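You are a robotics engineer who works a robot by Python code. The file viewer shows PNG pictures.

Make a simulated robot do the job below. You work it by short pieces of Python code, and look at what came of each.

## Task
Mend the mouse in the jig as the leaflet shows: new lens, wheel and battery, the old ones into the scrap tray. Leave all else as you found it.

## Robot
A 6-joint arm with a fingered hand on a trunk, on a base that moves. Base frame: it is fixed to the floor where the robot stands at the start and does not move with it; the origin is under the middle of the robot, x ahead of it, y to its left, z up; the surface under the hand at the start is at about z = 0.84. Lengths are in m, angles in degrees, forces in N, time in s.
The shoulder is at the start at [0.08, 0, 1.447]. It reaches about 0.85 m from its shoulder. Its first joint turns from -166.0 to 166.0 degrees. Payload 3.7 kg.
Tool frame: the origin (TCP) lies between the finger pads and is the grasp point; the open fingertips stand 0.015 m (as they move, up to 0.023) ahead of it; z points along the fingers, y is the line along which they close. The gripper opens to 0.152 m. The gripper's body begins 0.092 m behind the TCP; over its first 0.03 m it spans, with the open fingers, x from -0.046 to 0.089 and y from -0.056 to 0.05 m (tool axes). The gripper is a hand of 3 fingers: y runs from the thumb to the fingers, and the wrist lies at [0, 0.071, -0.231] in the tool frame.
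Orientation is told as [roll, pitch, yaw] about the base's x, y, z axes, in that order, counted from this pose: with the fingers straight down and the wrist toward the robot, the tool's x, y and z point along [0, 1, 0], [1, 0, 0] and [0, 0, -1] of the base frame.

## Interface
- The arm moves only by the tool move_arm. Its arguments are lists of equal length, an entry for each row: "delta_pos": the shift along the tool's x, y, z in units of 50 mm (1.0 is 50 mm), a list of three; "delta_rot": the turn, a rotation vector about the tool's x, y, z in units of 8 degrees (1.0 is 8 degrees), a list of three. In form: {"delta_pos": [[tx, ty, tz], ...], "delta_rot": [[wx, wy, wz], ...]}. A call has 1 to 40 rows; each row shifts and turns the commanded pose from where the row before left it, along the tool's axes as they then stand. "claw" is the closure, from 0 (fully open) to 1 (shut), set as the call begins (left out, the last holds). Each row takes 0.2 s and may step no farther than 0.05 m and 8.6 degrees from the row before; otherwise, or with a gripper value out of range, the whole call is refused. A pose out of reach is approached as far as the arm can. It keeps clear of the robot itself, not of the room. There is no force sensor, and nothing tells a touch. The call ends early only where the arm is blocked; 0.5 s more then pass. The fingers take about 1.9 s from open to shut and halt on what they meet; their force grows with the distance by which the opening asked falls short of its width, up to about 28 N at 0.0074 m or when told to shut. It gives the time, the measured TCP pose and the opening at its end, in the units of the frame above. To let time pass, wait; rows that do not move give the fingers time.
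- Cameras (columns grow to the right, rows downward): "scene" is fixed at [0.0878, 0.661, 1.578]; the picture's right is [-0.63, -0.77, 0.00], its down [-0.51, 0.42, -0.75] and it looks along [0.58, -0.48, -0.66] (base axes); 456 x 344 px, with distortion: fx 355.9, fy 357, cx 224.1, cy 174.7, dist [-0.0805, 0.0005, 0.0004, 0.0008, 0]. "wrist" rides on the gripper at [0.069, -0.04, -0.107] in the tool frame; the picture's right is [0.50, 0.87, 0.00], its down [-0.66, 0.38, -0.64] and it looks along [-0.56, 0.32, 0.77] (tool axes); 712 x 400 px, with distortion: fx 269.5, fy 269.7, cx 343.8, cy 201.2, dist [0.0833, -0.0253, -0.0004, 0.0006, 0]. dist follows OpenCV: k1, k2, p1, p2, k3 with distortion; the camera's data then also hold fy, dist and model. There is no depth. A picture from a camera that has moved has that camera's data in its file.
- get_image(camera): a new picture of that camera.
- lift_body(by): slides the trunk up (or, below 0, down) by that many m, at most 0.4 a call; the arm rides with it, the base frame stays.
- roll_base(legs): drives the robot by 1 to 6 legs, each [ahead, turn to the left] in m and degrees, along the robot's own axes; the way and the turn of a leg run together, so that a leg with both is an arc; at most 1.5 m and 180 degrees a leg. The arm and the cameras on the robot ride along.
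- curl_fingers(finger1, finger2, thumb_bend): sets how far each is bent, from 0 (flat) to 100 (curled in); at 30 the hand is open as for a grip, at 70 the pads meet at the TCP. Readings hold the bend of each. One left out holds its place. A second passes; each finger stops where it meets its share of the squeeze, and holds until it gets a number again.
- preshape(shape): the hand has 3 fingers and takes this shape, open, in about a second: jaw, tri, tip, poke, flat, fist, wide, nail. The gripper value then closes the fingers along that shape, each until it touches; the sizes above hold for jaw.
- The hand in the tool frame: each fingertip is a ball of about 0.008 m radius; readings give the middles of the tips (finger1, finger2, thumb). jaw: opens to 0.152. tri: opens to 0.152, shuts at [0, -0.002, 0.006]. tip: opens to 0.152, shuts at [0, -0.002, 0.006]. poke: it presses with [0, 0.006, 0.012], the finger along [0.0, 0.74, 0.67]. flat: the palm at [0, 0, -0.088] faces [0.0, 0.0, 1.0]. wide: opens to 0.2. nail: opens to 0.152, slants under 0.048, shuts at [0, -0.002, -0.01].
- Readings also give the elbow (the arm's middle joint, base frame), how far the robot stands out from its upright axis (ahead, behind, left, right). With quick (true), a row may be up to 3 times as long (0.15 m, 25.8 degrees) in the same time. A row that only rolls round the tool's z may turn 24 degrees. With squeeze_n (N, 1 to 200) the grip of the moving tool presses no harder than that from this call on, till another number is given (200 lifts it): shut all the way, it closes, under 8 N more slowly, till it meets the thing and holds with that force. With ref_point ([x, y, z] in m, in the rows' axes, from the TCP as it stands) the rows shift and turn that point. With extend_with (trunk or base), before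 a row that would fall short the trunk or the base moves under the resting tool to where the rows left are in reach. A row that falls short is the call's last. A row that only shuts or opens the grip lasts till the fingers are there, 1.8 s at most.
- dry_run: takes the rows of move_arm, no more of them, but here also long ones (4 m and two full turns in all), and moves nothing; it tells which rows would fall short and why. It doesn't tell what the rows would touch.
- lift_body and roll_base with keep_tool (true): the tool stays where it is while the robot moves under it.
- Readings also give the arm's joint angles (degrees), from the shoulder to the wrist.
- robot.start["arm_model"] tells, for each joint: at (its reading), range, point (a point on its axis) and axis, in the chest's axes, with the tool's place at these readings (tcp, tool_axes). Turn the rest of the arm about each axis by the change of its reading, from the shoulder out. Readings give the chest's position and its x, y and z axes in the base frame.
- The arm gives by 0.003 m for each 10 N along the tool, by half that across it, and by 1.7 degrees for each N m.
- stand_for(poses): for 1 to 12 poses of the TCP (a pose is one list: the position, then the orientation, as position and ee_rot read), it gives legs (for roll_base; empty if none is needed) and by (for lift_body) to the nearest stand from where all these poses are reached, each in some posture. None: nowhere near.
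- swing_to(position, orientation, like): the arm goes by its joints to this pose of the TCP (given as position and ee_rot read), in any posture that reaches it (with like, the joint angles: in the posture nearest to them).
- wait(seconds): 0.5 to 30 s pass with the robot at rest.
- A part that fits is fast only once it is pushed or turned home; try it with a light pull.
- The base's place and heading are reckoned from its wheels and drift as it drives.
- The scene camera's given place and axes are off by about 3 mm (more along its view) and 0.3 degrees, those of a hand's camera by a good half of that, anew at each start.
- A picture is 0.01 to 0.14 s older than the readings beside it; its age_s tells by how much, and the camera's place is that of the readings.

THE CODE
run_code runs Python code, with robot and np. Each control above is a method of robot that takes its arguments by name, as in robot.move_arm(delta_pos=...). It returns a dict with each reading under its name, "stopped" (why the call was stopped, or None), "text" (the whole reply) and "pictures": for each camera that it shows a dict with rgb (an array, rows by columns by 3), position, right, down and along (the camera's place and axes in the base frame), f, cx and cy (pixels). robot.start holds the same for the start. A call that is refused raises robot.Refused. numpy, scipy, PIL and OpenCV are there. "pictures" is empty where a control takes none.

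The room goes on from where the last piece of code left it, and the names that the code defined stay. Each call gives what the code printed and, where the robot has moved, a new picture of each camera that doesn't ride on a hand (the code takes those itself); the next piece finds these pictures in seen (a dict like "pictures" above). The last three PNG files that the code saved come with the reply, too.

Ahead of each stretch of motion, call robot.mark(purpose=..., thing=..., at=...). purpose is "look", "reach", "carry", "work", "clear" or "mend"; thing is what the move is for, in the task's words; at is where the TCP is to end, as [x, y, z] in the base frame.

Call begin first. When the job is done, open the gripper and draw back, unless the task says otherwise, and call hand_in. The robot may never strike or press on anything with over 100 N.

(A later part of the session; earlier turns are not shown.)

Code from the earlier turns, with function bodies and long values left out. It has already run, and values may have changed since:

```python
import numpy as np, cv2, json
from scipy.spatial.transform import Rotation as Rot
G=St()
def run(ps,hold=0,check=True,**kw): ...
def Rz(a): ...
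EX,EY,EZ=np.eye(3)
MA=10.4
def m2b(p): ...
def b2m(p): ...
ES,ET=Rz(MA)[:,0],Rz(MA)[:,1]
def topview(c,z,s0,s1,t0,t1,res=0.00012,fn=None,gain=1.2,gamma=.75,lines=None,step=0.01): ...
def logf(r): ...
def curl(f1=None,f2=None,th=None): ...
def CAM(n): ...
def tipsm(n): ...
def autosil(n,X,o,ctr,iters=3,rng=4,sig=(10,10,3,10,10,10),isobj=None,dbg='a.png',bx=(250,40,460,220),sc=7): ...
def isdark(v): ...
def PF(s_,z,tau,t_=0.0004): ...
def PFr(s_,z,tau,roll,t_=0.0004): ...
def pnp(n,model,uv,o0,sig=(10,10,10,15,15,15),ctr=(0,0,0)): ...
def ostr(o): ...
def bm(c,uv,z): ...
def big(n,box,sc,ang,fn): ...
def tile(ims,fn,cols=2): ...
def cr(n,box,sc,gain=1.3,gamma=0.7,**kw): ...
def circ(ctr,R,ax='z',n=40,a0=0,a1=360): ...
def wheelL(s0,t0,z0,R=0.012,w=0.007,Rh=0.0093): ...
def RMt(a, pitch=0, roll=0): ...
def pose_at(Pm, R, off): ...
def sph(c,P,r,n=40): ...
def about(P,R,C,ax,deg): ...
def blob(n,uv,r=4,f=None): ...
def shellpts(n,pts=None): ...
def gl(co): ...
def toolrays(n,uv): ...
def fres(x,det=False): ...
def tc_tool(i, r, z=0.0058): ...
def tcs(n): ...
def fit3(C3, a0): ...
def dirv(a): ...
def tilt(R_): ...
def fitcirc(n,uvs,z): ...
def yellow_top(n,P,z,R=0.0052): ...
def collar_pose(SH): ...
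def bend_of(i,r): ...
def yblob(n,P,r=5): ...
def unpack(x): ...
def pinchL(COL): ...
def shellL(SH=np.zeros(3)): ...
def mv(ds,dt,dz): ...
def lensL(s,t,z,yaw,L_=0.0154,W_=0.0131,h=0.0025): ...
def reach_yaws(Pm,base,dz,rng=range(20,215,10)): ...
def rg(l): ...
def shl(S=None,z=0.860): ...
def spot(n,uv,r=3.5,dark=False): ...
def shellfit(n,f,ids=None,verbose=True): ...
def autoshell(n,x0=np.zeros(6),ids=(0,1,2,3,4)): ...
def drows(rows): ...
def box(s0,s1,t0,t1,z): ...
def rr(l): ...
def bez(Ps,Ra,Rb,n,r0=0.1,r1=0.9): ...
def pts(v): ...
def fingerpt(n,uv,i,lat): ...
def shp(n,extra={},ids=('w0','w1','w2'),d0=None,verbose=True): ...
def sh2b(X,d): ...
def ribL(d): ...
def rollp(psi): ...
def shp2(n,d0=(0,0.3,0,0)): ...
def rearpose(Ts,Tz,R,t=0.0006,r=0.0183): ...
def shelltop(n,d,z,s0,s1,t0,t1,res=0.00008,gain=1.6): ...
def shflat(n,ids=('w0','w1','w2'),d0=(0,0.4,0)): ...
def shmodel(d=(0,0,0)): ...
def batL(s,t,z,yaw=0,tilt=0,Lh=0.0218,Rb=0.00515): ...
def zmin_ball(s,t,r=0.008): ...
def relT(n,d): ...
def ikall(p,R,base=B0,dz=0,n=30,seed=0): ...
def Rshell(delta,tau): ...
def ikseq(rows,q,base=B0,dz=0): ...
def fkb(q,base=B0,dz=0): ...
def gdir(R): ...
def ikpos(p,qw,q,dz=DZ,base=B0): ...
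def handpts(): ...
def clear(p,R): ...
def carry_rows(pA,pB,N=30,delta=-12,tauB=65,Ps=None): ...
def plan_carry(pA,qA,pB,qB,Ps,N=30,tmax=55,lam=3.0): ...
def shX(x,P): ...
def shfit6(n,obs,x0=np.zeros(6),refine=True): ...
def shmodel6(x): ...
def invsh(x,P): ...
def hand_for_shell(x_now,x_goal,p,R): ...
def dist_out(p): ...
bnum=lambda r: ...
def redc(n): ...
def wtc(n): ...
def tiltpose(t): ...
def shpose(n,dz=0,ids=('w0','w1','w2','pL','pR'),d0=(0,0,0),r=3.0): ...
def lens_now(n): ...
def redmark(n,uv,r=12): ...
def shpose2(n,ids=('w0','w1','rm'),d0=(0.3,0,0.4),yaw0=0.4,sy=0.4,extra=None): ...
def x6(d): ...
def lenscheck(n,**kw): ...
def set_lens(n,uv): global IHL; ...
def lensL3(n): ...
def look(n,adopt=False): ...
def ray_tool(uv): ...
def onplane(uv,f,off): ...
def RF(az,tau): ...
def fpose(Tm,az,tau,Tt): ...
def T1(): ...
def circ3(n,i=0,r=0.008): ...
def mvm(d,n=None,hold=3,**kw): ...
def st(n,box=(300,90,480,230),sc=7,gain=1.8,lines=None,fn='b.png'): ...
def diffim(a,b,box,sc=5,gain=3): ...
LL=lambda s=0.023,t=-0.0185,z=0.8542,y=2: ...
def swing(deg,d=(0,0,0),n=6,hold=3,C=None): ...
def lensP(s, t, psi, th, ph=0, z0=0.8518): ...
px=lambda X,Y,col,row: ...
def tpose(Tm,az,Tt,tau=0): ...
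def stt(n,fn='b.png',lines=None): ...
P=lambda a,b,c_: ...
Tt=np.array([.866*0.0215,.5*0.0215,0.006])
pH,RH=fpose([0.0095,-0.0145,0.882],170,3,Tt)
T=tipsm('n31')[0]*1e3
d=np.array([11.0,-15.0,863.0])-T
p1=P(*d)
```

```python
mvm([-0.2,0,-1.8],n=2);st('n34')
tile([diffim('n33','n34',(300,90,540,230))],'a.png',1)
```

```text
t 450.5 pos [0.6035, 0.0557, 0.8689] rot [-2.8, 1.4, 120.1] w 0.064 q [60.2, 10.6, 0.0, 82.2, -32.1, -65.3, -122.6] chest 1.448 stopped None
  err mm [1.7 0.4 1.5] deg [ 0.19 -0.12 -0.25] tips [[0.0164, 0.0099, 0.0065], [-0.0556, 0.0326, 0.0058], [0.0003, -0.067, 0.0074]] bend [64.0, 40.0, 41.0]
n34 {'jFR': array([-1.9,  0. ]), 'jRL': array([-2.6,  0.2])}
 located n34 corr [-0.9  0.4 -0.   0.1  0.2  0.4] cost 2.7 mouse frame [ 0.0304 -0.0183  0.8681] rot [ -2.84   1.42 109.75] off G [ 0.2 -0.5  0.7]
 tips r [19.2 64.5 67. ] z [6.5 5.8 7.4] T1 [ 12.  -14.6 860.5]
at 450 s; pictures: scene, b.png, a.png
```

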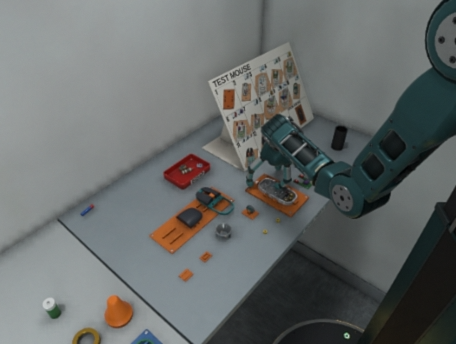

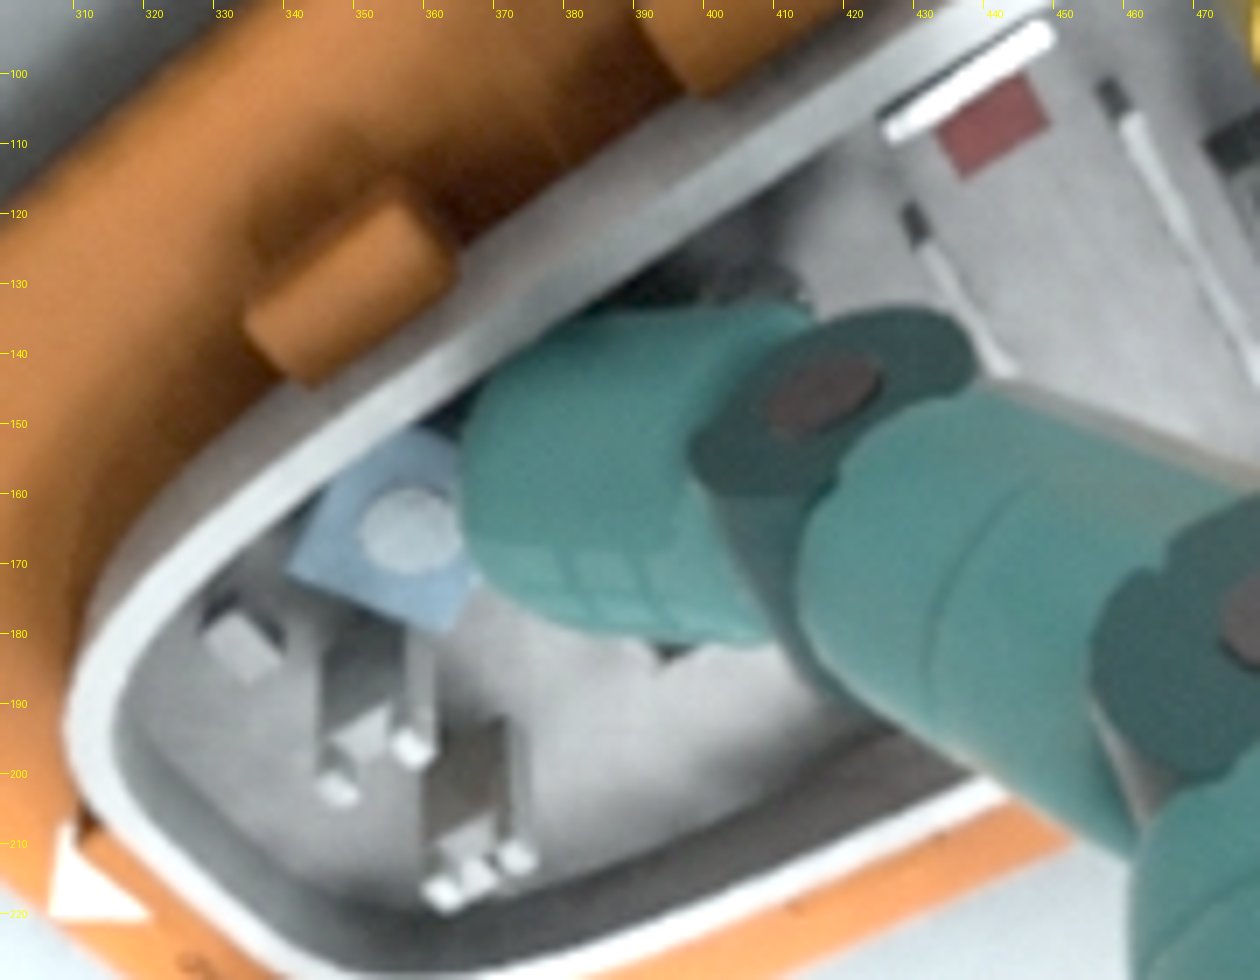

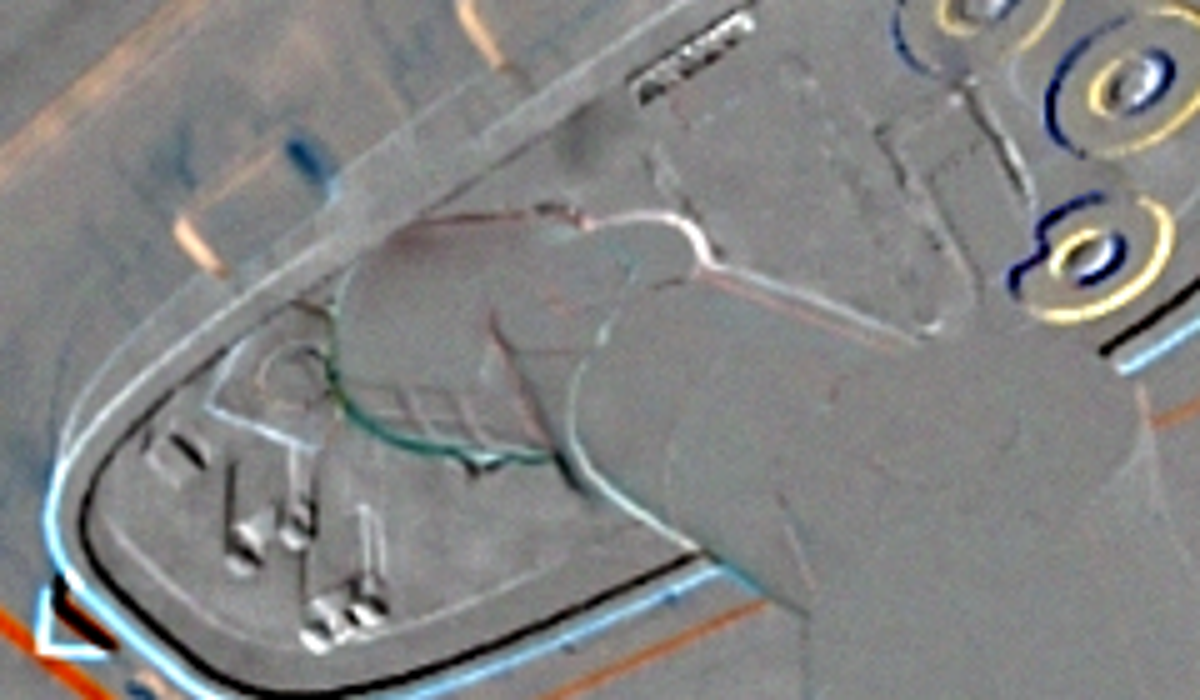

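```python
curl(66.5,40,40);G.last=robot.wait(seconds=1.2);st('n35',box=(290,110,450,230))
tile([diffim('n34','n35',(300,90,540,230))],'a.png',1)
```

```text
t 451.4 pos [0.6015, 0.0547, 0.8687] rot [-2.7, 1.4, 120.1] w 0.0621 q [60.3, 10.5, 0.0, 82.2, -32.1, -65.4, -122.6] chest 1.448 stopped None
  err mm [-0.3 -0.6  1.3] deg [ 0.14 -0.04 -0.25] tips [[0.0151, 0.0093, 0.0057], [-0.0556, 0.0326, 0.0058], [0.0003, -0.067, 0.0074]] bend [65.0, 40.0, 41.0]
[(65.0, np.float64(0.0177), 0.0057), (40.0, np.float64(0.0645), 0.0058), (41.0, np.float64(0.067), 0.0074)]
n35 {'jFR': array([-0.7, -1.1]), 'jRL': array([-0.1, -1. ])}
 located n35 corr [ 0.   0.6  0.1 -0.  -0.4  0.6] cost 1.4 mouse frame [ 0.029  -0.0182  0.8679] rot [ -2.77   1.37 109.71] off G [-1.2 -0.7  0.4]
 tips r [17.7 64.5 67. ] z [5.7 5.8 7.4] T1 [ 11.9 -14.6 861.2]
at 453 s; pictures: scene, b.png, a.png
```

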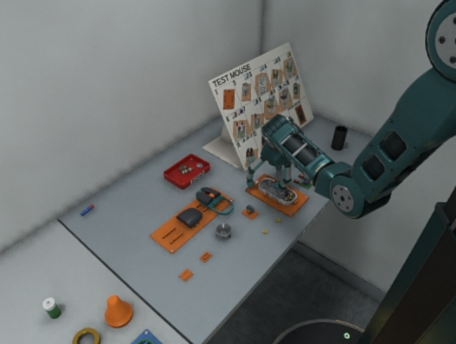

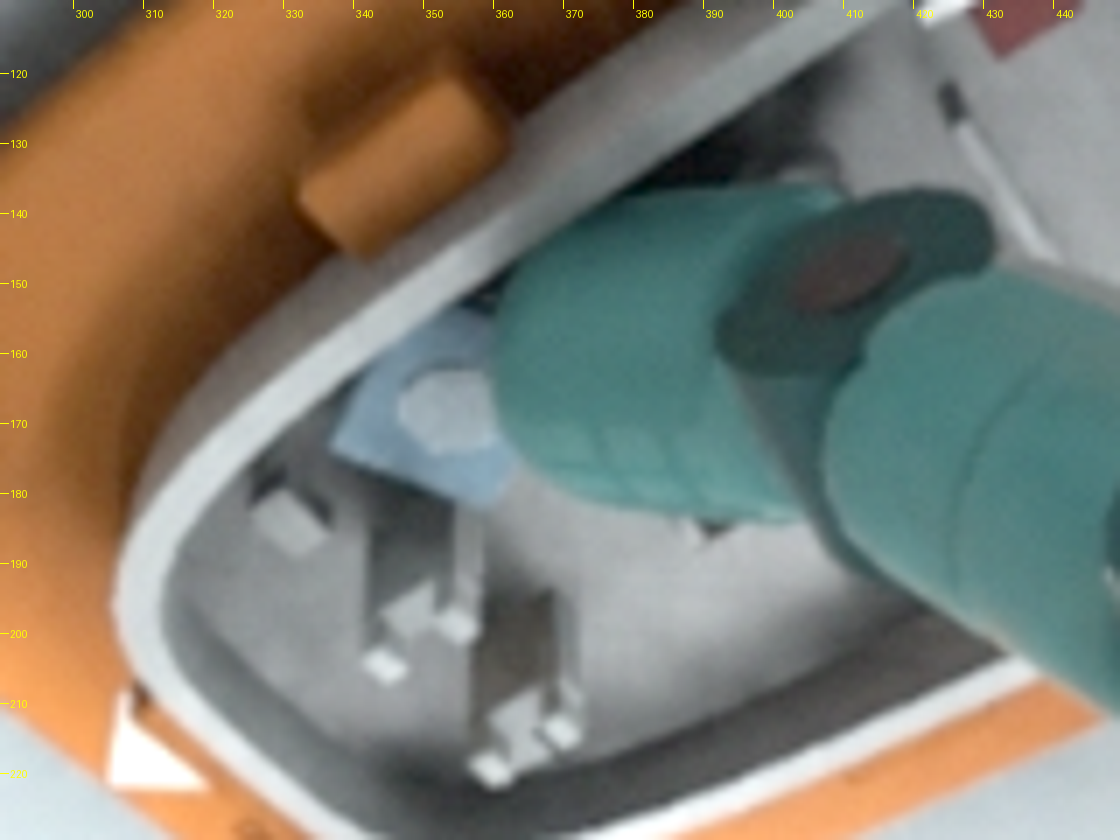

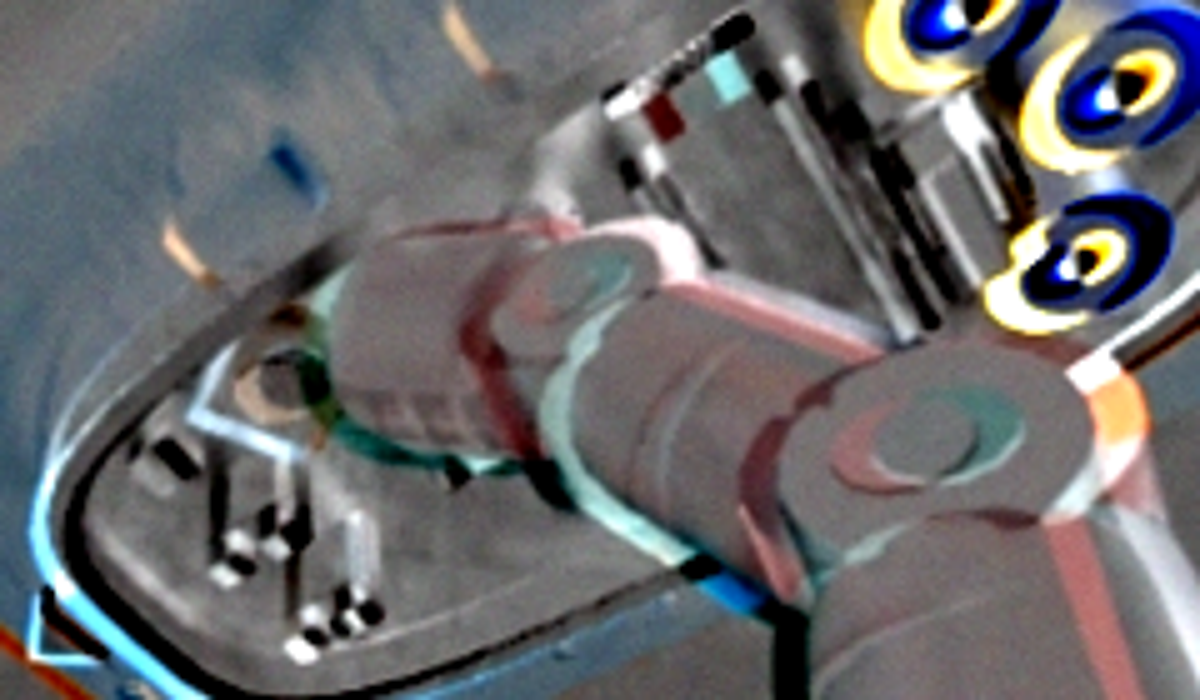

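```python
mvm([0.8,0,0.3],n=1,hold=2)
mvm([0.3,0,4.5],n=5)
st('n36',box=(290,110,450,230))
L0_=lambda ph=0:lensP(20.6,-25.9,25,0,0)
tile([cr(n,(330,140,380,190),12,gain=2.0,lines=lensP(20.7,-26.2,25,0)[:1]) for n in ('n33','n35','n36')],'a.png',3)
```

```text
t 453.3 pos [0.6035, 0.0561, 0.8686] rot [-2.8, 1.3, 120.1] w 0.0632 q [60.2, 10.6, 0.0, 82.2, -32.1, -65.5, -122.6] chest 1.448 stopped None
  err mm [0.9 0.6 0.9] deg [ 0.27 -0.07 -0.25] tips [[0.0155, 0.0087, 0.0059], [-0.0556, 0.0326, 0.0058], [0.0003, -0.067, 0.0074]] bend [65.0, 40.0, 41.0]
t 455.2 pos [0.6031, 0.0559, 0.8725] rot [-2.8, 1.4, 120.2] w 0.0629 q [60.2, 10.6, 0.0, 83.0, -31.9, -66.0, -122.9] chest 1.448 stopped None
  err mm [0.2 0.4 0.3] deg [ 0.19 -0.12 -0.15] tips [[0.0165, 0.0092, 0.0079], [-0.0556, 0.0326, 0.0058], [0.0003, -0.067, 0.0074]] bend [64.0, 40.0, 41.0]
n36 {'jFR': array([ 0.6, -0.5]), 'jFL': array([ 0.8, -0.1]), 'jRL': array([ 0.9, -0.3])}
 located n36 corr [ 0.4 -0.1  0.1 -0.3 -0.1  0.2] cost 1.9 mouse frame [ 0.0312 -0.0181  0.8718] rot [ -2.88   1.42 109.75] off G [-0.2 -0.3 -0.4]
 tips r [18.9 64.5 67. ] z [7.9 5.8 7.4] T1 [ 13.  -15.  862.9]
at 455 s; pictures: scene, b.png, a.png
```

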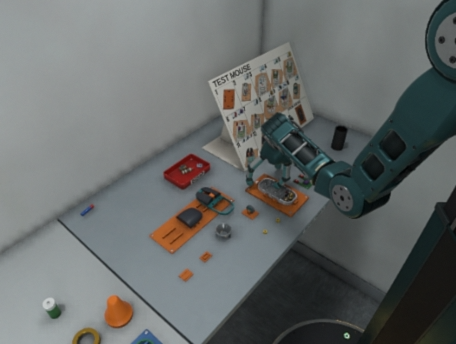

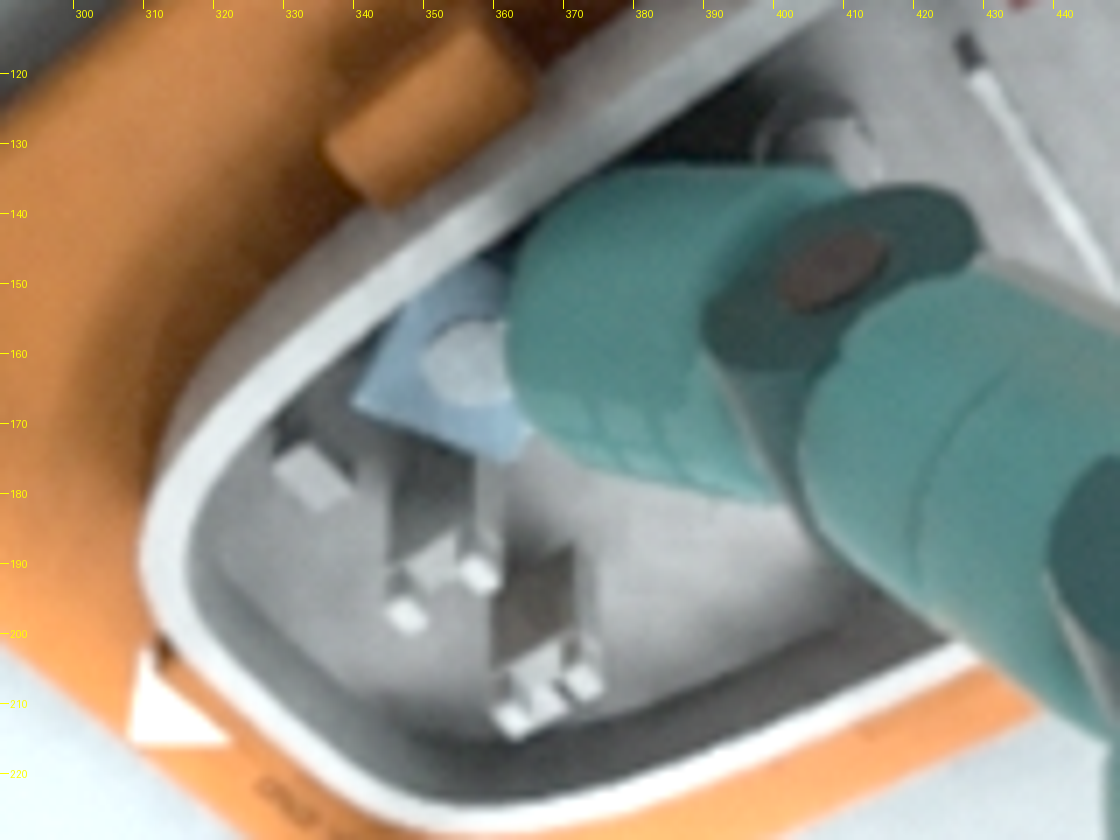

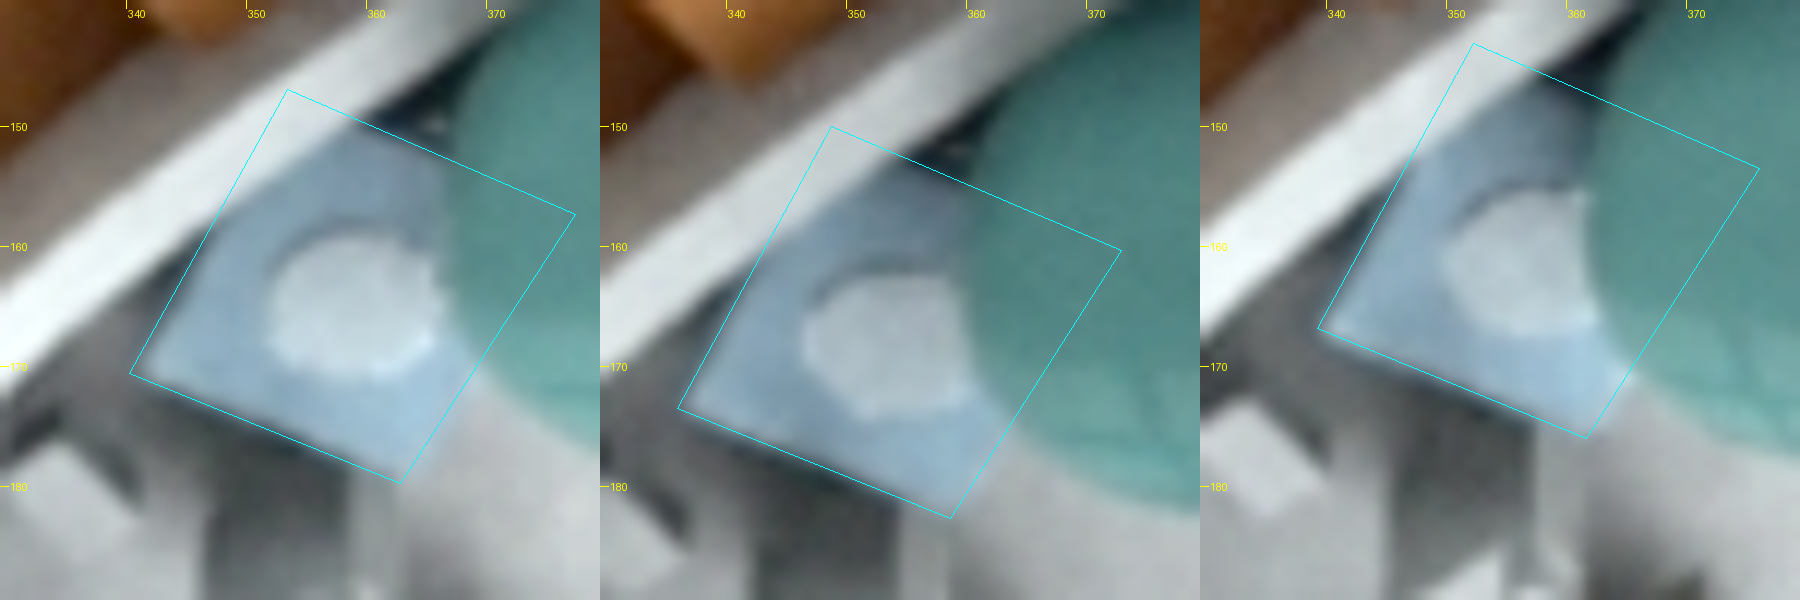

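```python
mvm([0.2,0.3,2.6],n=3)
st('n37',box=(290,110,450,230))
def lensQ(piv,psi,ph,th=0,yy=11.2):
    # pivot on the front side, yy from the right side; ph: rear end raised
    Q=Rz(psi)@Rot.from_euler('y',ph,degrees=True).as_matrix()@Rot.from_euler('x',th,degrees=True).as_matrix()
    P_=np.array([[0,0],[.016,0],[.016,.0136],[0,.0136],[0,0]])-[.016,yy*1e-3];o=np.array([piv[0]*1e-3,piv[1]*1e-3,0.8518]);a=np.linspace(0,2*np.pi,25)
    return [m2b(np.c_[P_,np.full(5,0.0024)]@Q.T+o),m2b(np.c_[-0.008+0.0037*np.cos(a),0.0068-yy*1e-3+0.0037*np.sin(a),np.full(25,0.003)]@Q.T+o)]
tile([cr('n37',(330,135,380,185),12,gain=2.0,lines=lensQ((30.3,-9.2),25,ph)) for ph in (0,7,14)],'a.png',3)
```

```text
t 456.8 pos [0.6029, 0.0566, 0.8745] rot [-2.8, 1.4, 120.1] w 0.063 q [60.1, 10.5, 0.0, 83.6, -31.8, -66.5, -123.2] chest 1.448 stopped None
  err mm [-0.1  0.8 -0.3] deg [ 0.19 -0.12 -0.25] tips [[0.0146, 0.0087, 0.0097], [-0.0556, 0.0326, 0.0058], [0.0003, -0.067, 0.0074]] bend [63.0, 40.0, 41.0]
n37 {'jFR': array([-0.4, -0.1]), 'jFL': array([-0.2,  0.4]), 'jRL': array([-2.8,  0.9])}
 located n37 corr [-0.6 -0.3  0.5 -0.5  0.7  0.8] cost 5.6 mouse frame [ 0.0311 -0.0177  0.8742] rot [ -2.82   1.37 109.76] off G [-0.5 -0.2 -0.7]
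 tips r [17.  64.5 67. ] z [9.7 5.8 7.4] T1 [ 15.  -14.5 863.5]
at 457 s; pictures: scene, b.png, a.png
```

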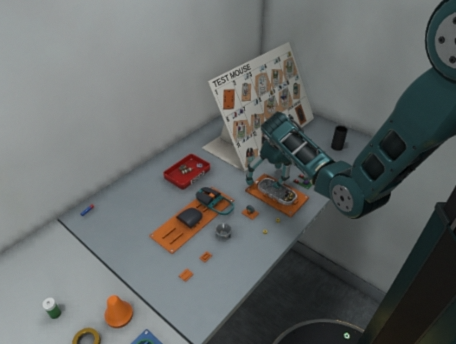

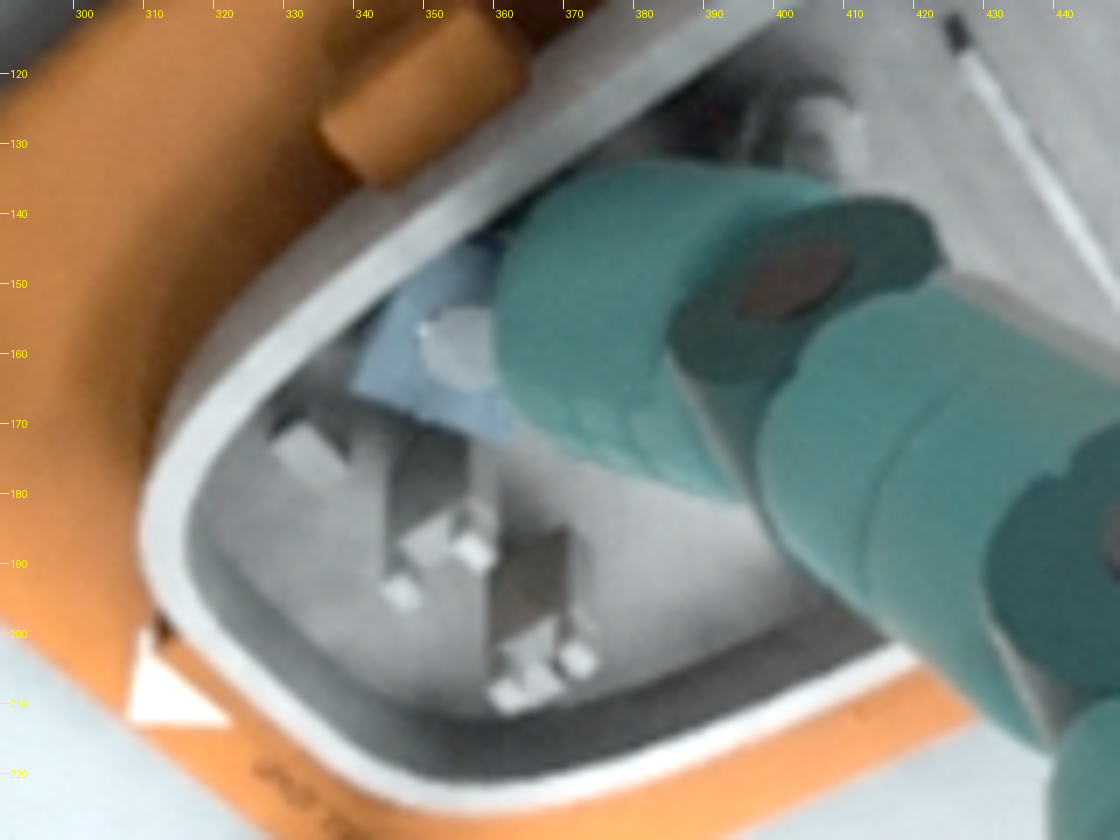

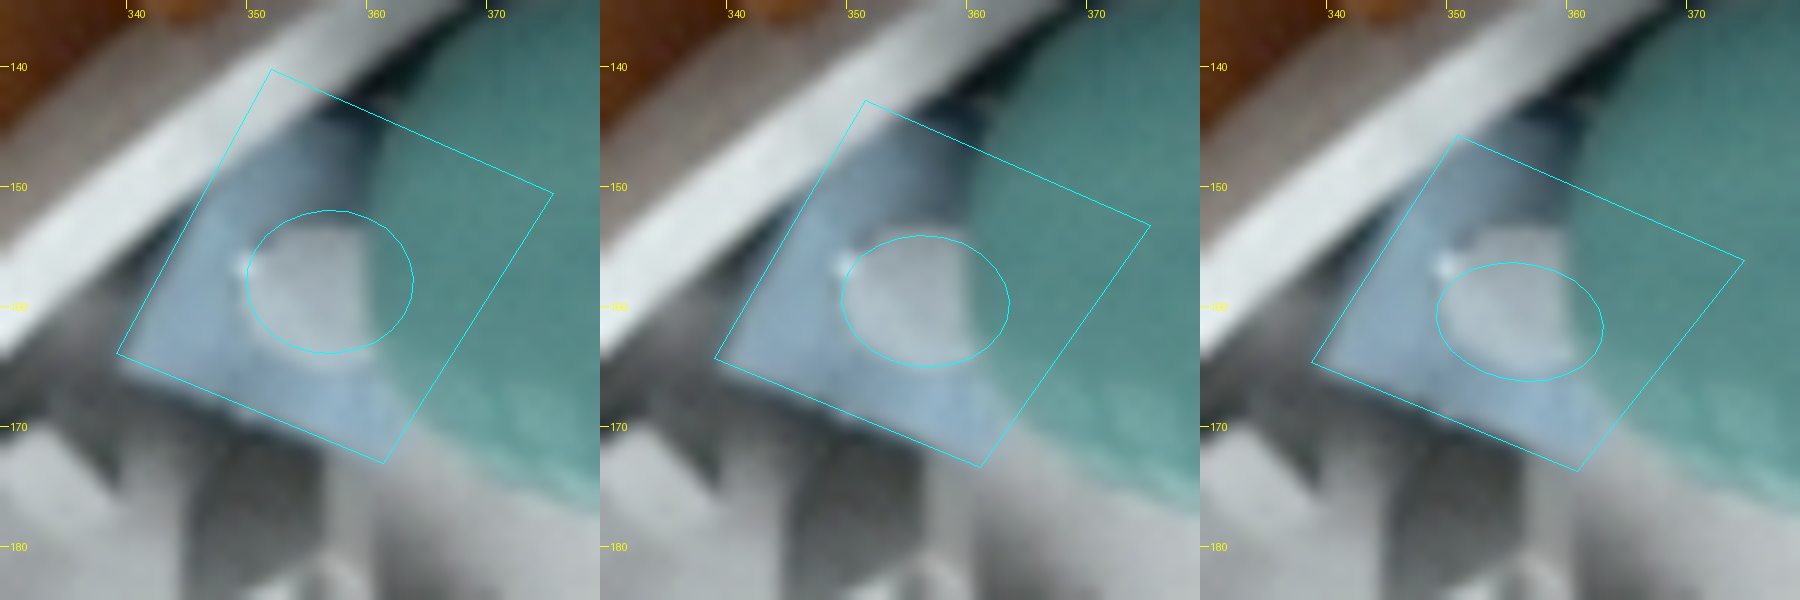

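```python
def turn(C,ax,deg,d=(0,0,0),n=6,hold=3,**kw):
    d=np.array(d)*1e-3;dv=d[0]*ES+d[1]*ET+d[2]*EZ;rows=[]
    for k in range(1,n+1):
        p,R=about(G.p,G.R,C,ax,deg*k/n);rows.append((p+dv*k/n,R))
    return run(rows,hold=hold,**kw)
u=Rz(MA)@dirv(170)
turn(m2b([0.015,-0.014,0.854]),np.cross(EZ,u),8,(0.2,0.4,2.6),n=6)
st('n38',box=(290,110,450,230))
tile([cr('n38',(330,135,380,185),12,gain=2.0,lines=lensQ((30.3,-9.2),25,ph)) for ph in (0,7,14)],'a.png',3)
```

```text
t 458.9 pos [0.6007, 0.057, 0.8785] rot [-9.9, 5.2, 119.8] w 0.0631 q [61.2, 4.8, 0.0, 90.2, -31.5, -60.2, -120.1] chest 1.448 stopped None
  err mm [ 0.6  0.7 -1.1] deg [ 0.41 -0.16 -0.1 ] tips [[0.0146, 0.0094, 0.0123], [-0.0556, 0.0326, 0.0058], [0.0003, -0.067, 0.0074]] bend [63.0, 40.0, 41.0]
n38 {'jFR': array([0.8, 0. ]), 'jFL': array([0.6, 0.1]), 'jRL': array([-2. ,  0.3])}
 located n38 corr [-0.2 -0.6  0.7 -0.4  0.7 -0. ] cost 4.7 mouse frame [ 0.0288 -0.0166  0.8789] rot [ -9.86   5.16 109.36] off G [ 0.1  0.  -0.7]
 tips r [17.4 64.5 67. ] z [12.3  5.8  7.4] T1 [ 14.6 -13.1 863.5]
at 459 s; pictures: scene, b.png, a.png
```

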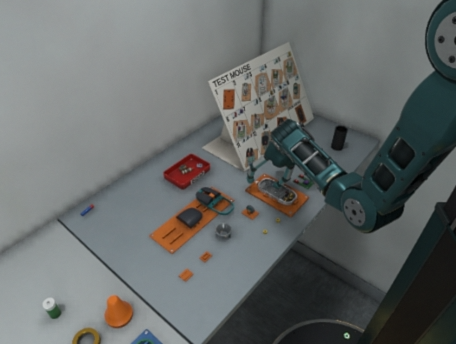

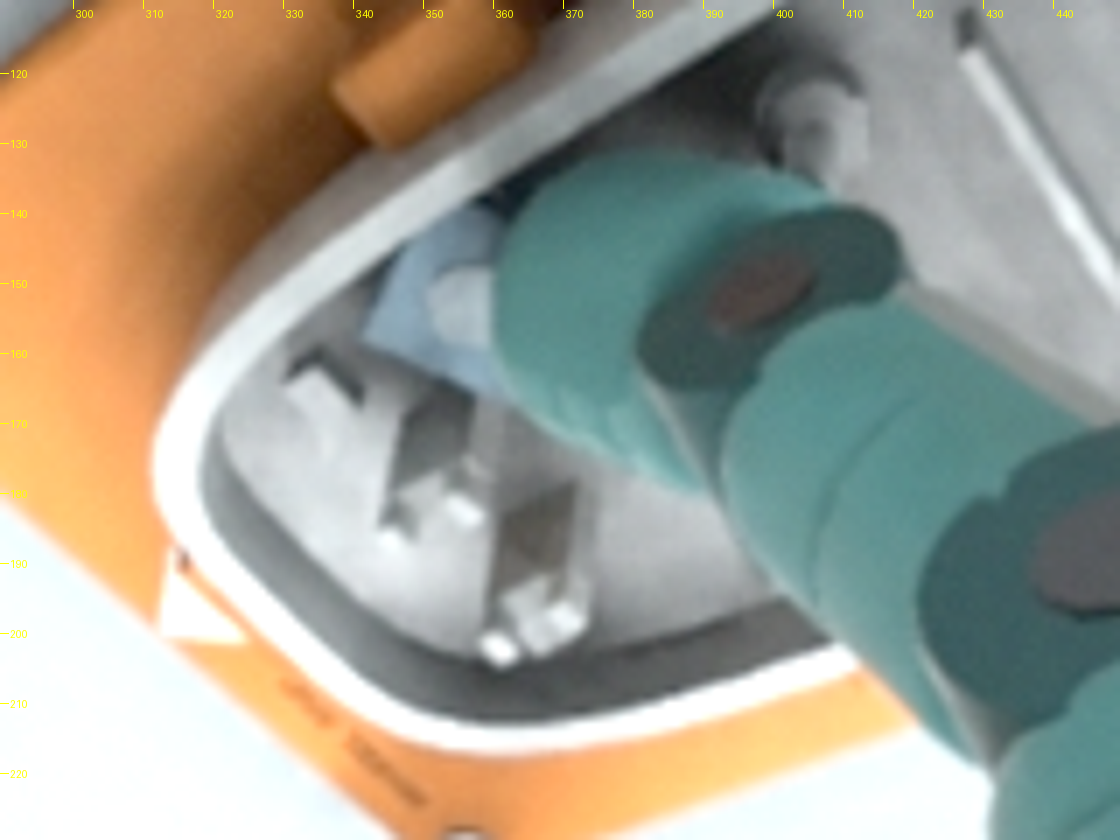

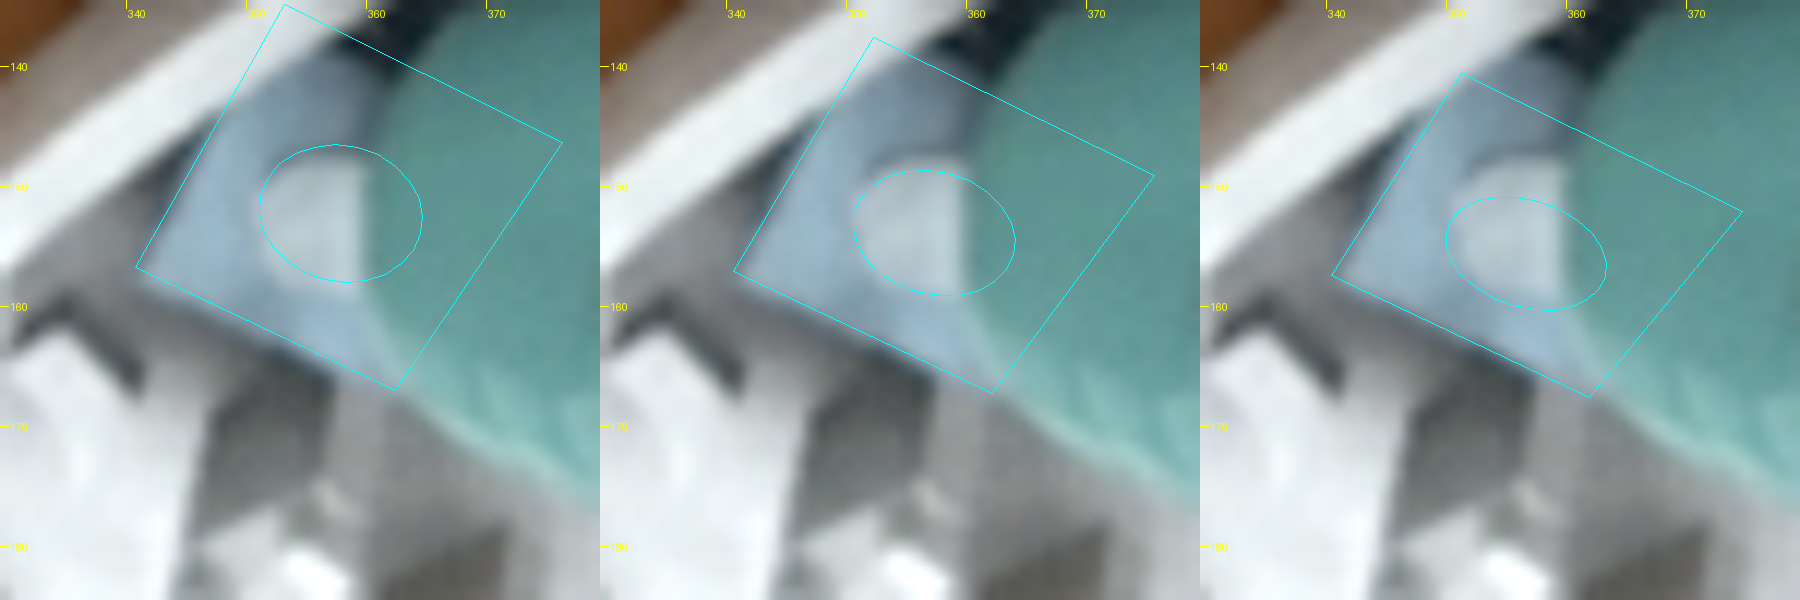

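```python
mvm([0,1.2,2.6],n=4)
st('n39',box=(290,100,450,220))
tile([cr('n39',(330,130,380,180),12,gain=2.0,lines=lensQ((30.3,-9.2),21,ph)) for ph in (0,7,14)],'a.png',3)
```

```text
t 460.5 pos [0.6011, 0.0575, 0.882] rot [-9.9, 5.2, 119.9] w 0.0615 q [61.0, 4.7, 0.0, 91.1, -31.4, -60.8, -120.3] chest 1.448 stopped None
  err mm [ 1.2  0.1 -0.2] deg [ 0.41 -0.16  0.  ] tips [[0.0133, 0.0077, 0.0124], [-0.0556, 0.0326, 0.0058], [0.0003, -0.067, 0.0074]] bend [63.0, 40.0, 41.0]
n39 {'jFR': array([-0.6, -0.2]), 'jFL': array([-0.6, -0.1]), 'jRL': array([-3.4, -0.5])}
 located n39 corr [-0.7  0.   0.6 -0.1  1.3 -0.4] cost 4.1 mouse frame [ 0.0289 -0.0154  0.882 ] rot [ -9.86   5.15 109.43] off G [ 0.1 -0.  -0.2]
 tips r [15.4 64.5 67. ] z [12.4  5.8  7.4] T1 [ 16.4 -13.1 866.9]
at 461 s; pictures: scene, b.png, a.png
```

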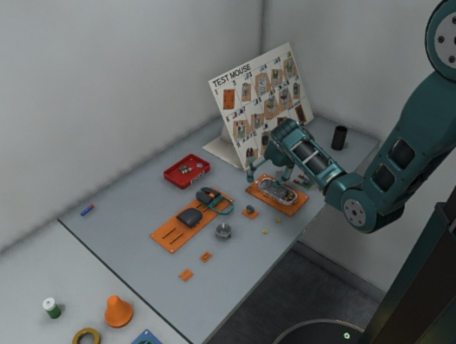

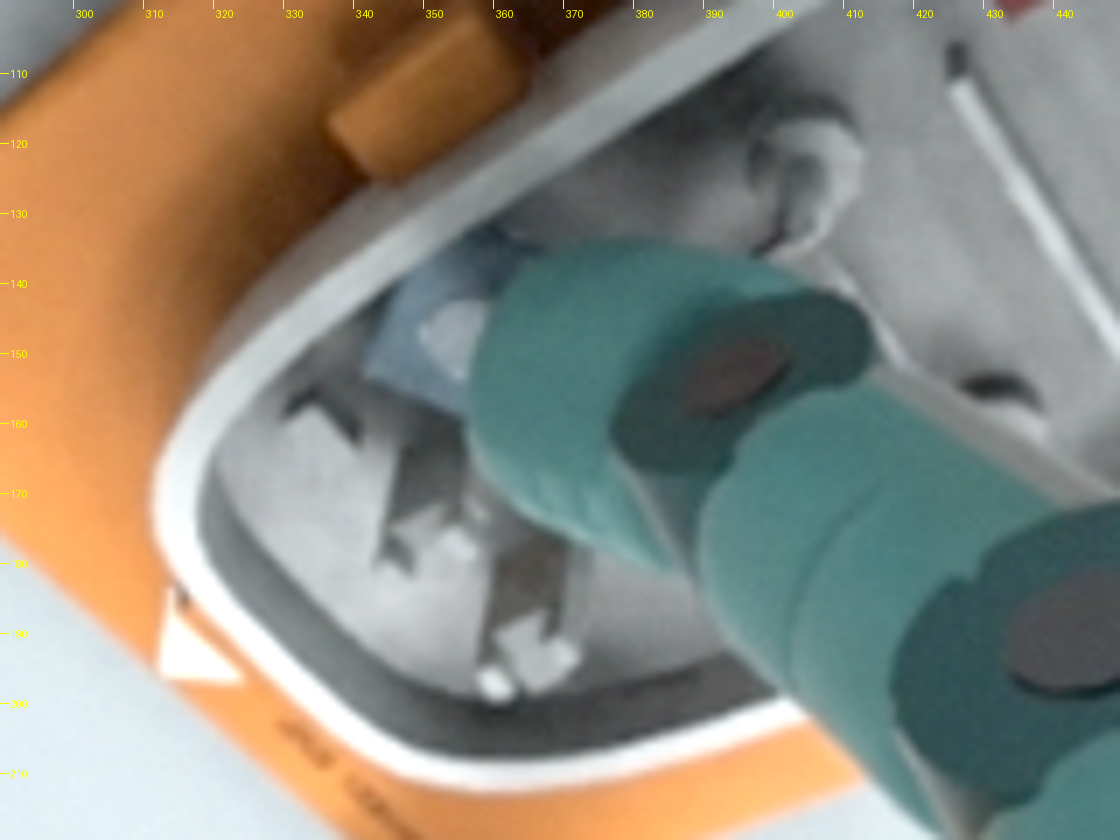

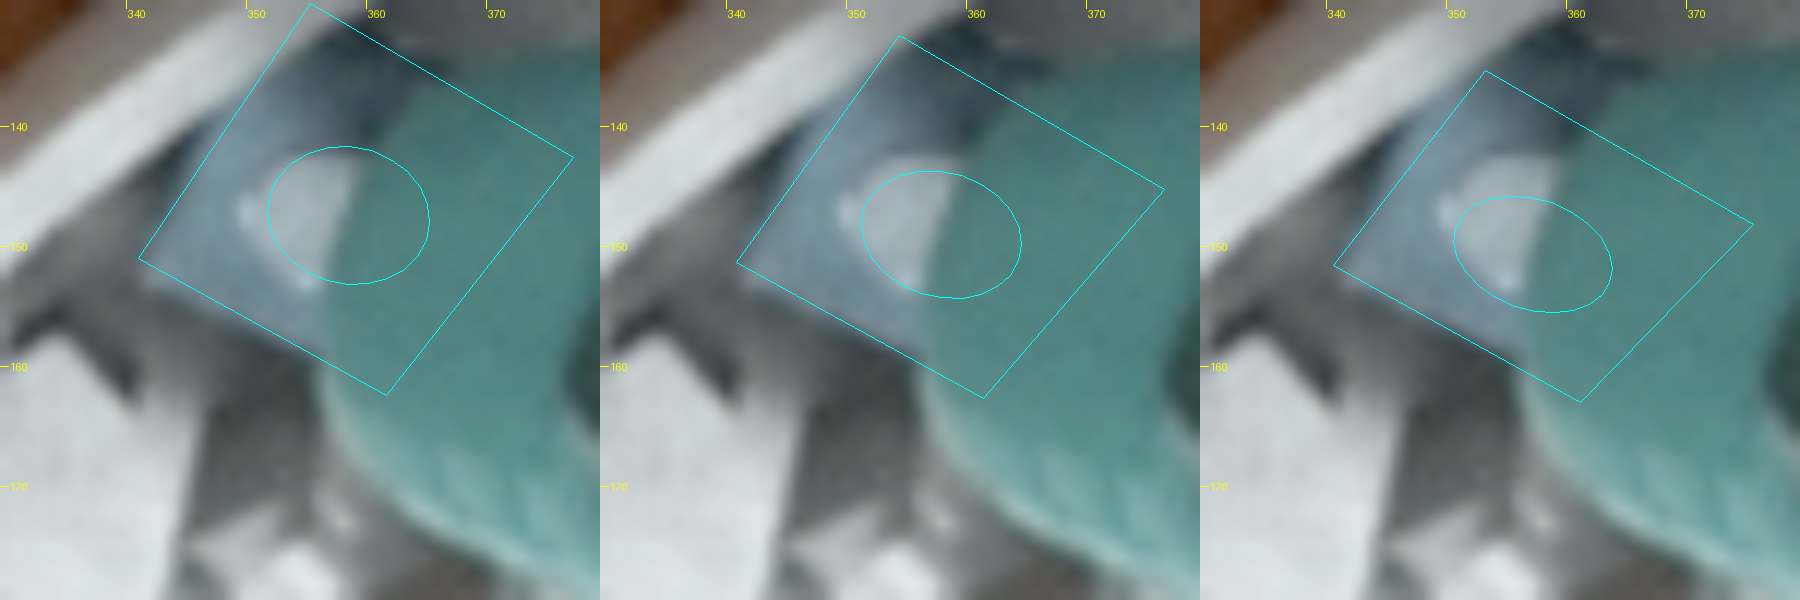

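```python
robot.mark(purpose='mend',thing='new lens',at=G.p.tolist())
r=run([],hold=1,squeeze_n=200)
curl(63.3,40,40);G.last=robot.wait(seconds=0.6);logf(G.last)
Tt=T1()
pH,RH=fpose([0.0104,-0.0146,0.8645],170,5,Tt)
robot.mark(purpose='mend',thing='new lens',at=pH.tolist())
run(bez([G.p,pH+0.005*EZ,pH],G.R,RH,5,0,0.7),hold=3)
st('n40',box=(290,110,450,230))
tile([cr('n40',(330,135,380,185),12,gain=2.0,lines=lensQ((30.3,-9.2),25,ph)) for ph in (0,)],'a.png',1)
```

```text
t 461.0 pos [0.601, 0.0574, 0.882] rot [-9.9, 5.2, 119.9] w 0.0598 q [61.0, 4.7, 0.0, 91.1, -31.4, -60.8, -120.3] chest 1.448 stopped None
  err mm [ 1.1 -0.  -0.2] deg [ 0.41 -0.16  0.  ] tips [[0.0133, 0.0077, 0.0124], [-0.0556, 0.0326, 0.0058], [0.0004, -0.0646, 0.0061]] bend [63.0, 40.0, 42.0]
t 461.9 pos [0.6011, 0.0574, 0.882] rot [-9.9, 5.2, 119.9] w 0.0636 q [61.0, 4.7, 0.0, 91.1, -31.4, -60.8, -120.3] chest 1.448 stopped None
  err mm [ 1.2 -0.  -0.2] deg [ 0.41 -0.16  0.  ] tips [[0.0187, 0.0113, 0.0061], [-0.0556, 0.0326, 0.0058], [0.0004, -0.0646, 0.0061]] bend [63.0, 40.0, 43.0]
[(63.0, np.float64(0.0218), 0.0061), (40.0, np.float64(0.0645), 0.0058), (43.0, np.float64(0.0646), 0.0061)]
[(63.0, np.float64(0.0218), 0.0061), (40.0, np.float64(0.0645), 0.0058), (43.0, np.float64(0.0646), 0.0061)]
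t 464.2 pos [0.6049, 0.0551, 0.8717] rot [-4.6, 2.3, 120.1] w 0.0633 q [60.5, 9.5, 0.0, 84.3, -31.7, -64.4, -122.3] chest 1.448 stopped None
  err mm [ 2.   0.5 -0.8] deg [ 0.31 -0.13 -0.18] tips [[0.0187, 0.0113, 0.0061], [-0.0556, 0.0326, 0.0058], [0.0004, -0.0646, 0.0061]] bend [63.0, 40.0, 43.0]
n40 {'jFR': array([-1. ,  0.1]), 'jFL': array([-0.5,  0.6]), 'jRL': array([-3.7,  0.9])}
 located n40 corr [-0.9 -0.2  0.3 -0.5  1.   0.4] cost 7.5 mouse frame [ 0.032  -0.019   0.8723] rot [ -4.54   2.27 109.75] off G [ 0.9 -0.1 -0.2]
 tips r [21.8 64.5 64.6] z [6.1 5.8 6.1] T1 [ 11.2 -14.8 864.3]
at 464 s; pictures: scene, b.png, a.png
```

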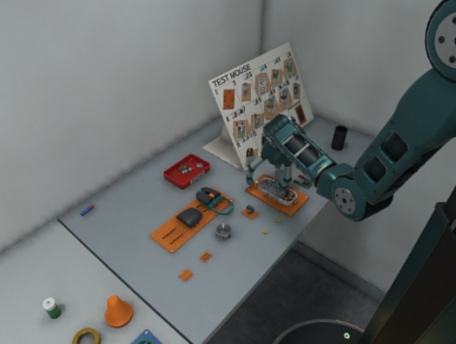

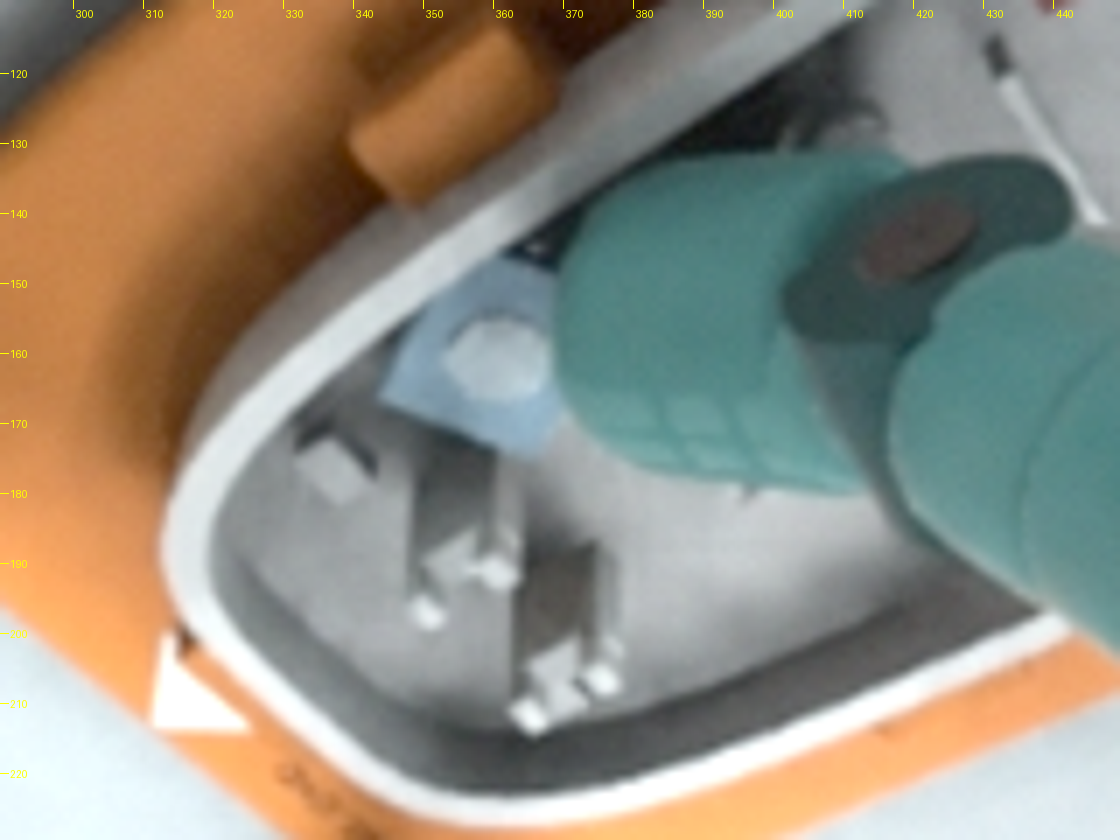

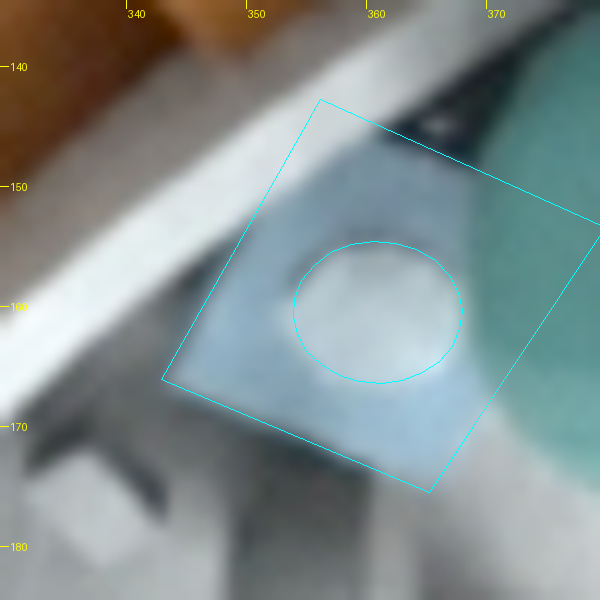

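```python
mvm([-0.3,0,-3.6],n=3);st('n41',box=(290,110,450,230),fn='a.png')
mvm([3.2,0.2,0],n=3);st('n42',box=(290,110,450,230))
```

```text
t 465.6 pos [0.6045, 0.0566, 0.8694] rot [-4.6, 2.3, 120.1] w 0.0634 q [60.5, 9.5, 0.0, 83.7, -31.9, -63.9, -121.9] chest 1.448 stopped None
  err mm [1.9 2.  0.5] deg [ 0.31 -0.13 -0.18] tips [[0.0191, 0.0109, 0.0074], [-0.0556, 0.0326, 0.0058], [0.0004, -0.0646, 0.0061]] bend [63.0, 40.0, 43.0]
n41 {'jFR': array([1.8, 0.1]), 'jRL': array([-0.7,  0.2])}
 located n41 corr [ 0.2 -0.8  0.8 -0.   0.3 -0.2] cost 3.7 mouse frame [ 0.0319 -0.0183  0.8697] rot [ -4.57   2.3  109.73] off G [0.9 0.6 0.8]
 tips r [22.  64.5 64.6] z [7.4 5.8 6.1] T1 [ 11.  -14.6 860.4]
t 467.3 pos [0.6048, 0.0547, 0.8678] rot [-4.2, 2.1, 120.1] w 0.0631 q [60.4, 10.0, 0.0, 82.8, -32.0, -63.9, -121.8] chest 1.4479 stopped None
  err mm [-0.9 -0.6 -1.1] deg [ 0.28  0.31 -0.2 ] tips [[0.0184, 0.0105, 0.005], [-0.0556, 0.0326, 0.0058], [0.0004, -0.0646, 0.0061]] bend [63.0, 40.0, 43.0]
n42 {'jFR': array([-0.8, -0. ]), 'jFL': array([0. , 0.3]), 'jRL': array([-3.2,  0.7])}
 located n42 corr [-0.7 -0.2  0.4 -0.4  0.8  0.5] cost 7.7 mouse frame [ 0.0334 -0.0187  0.8683] rot [ -4.27   2.07 109.75] off G [-0.7 -0.3 -0.6]
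 tips r [21.2 64.5 64.6] z [5.  5.8 6.1] T1 [ 13.  -15.1 861.5]
at 467 s; pictures: scene, a.png, b.png
```

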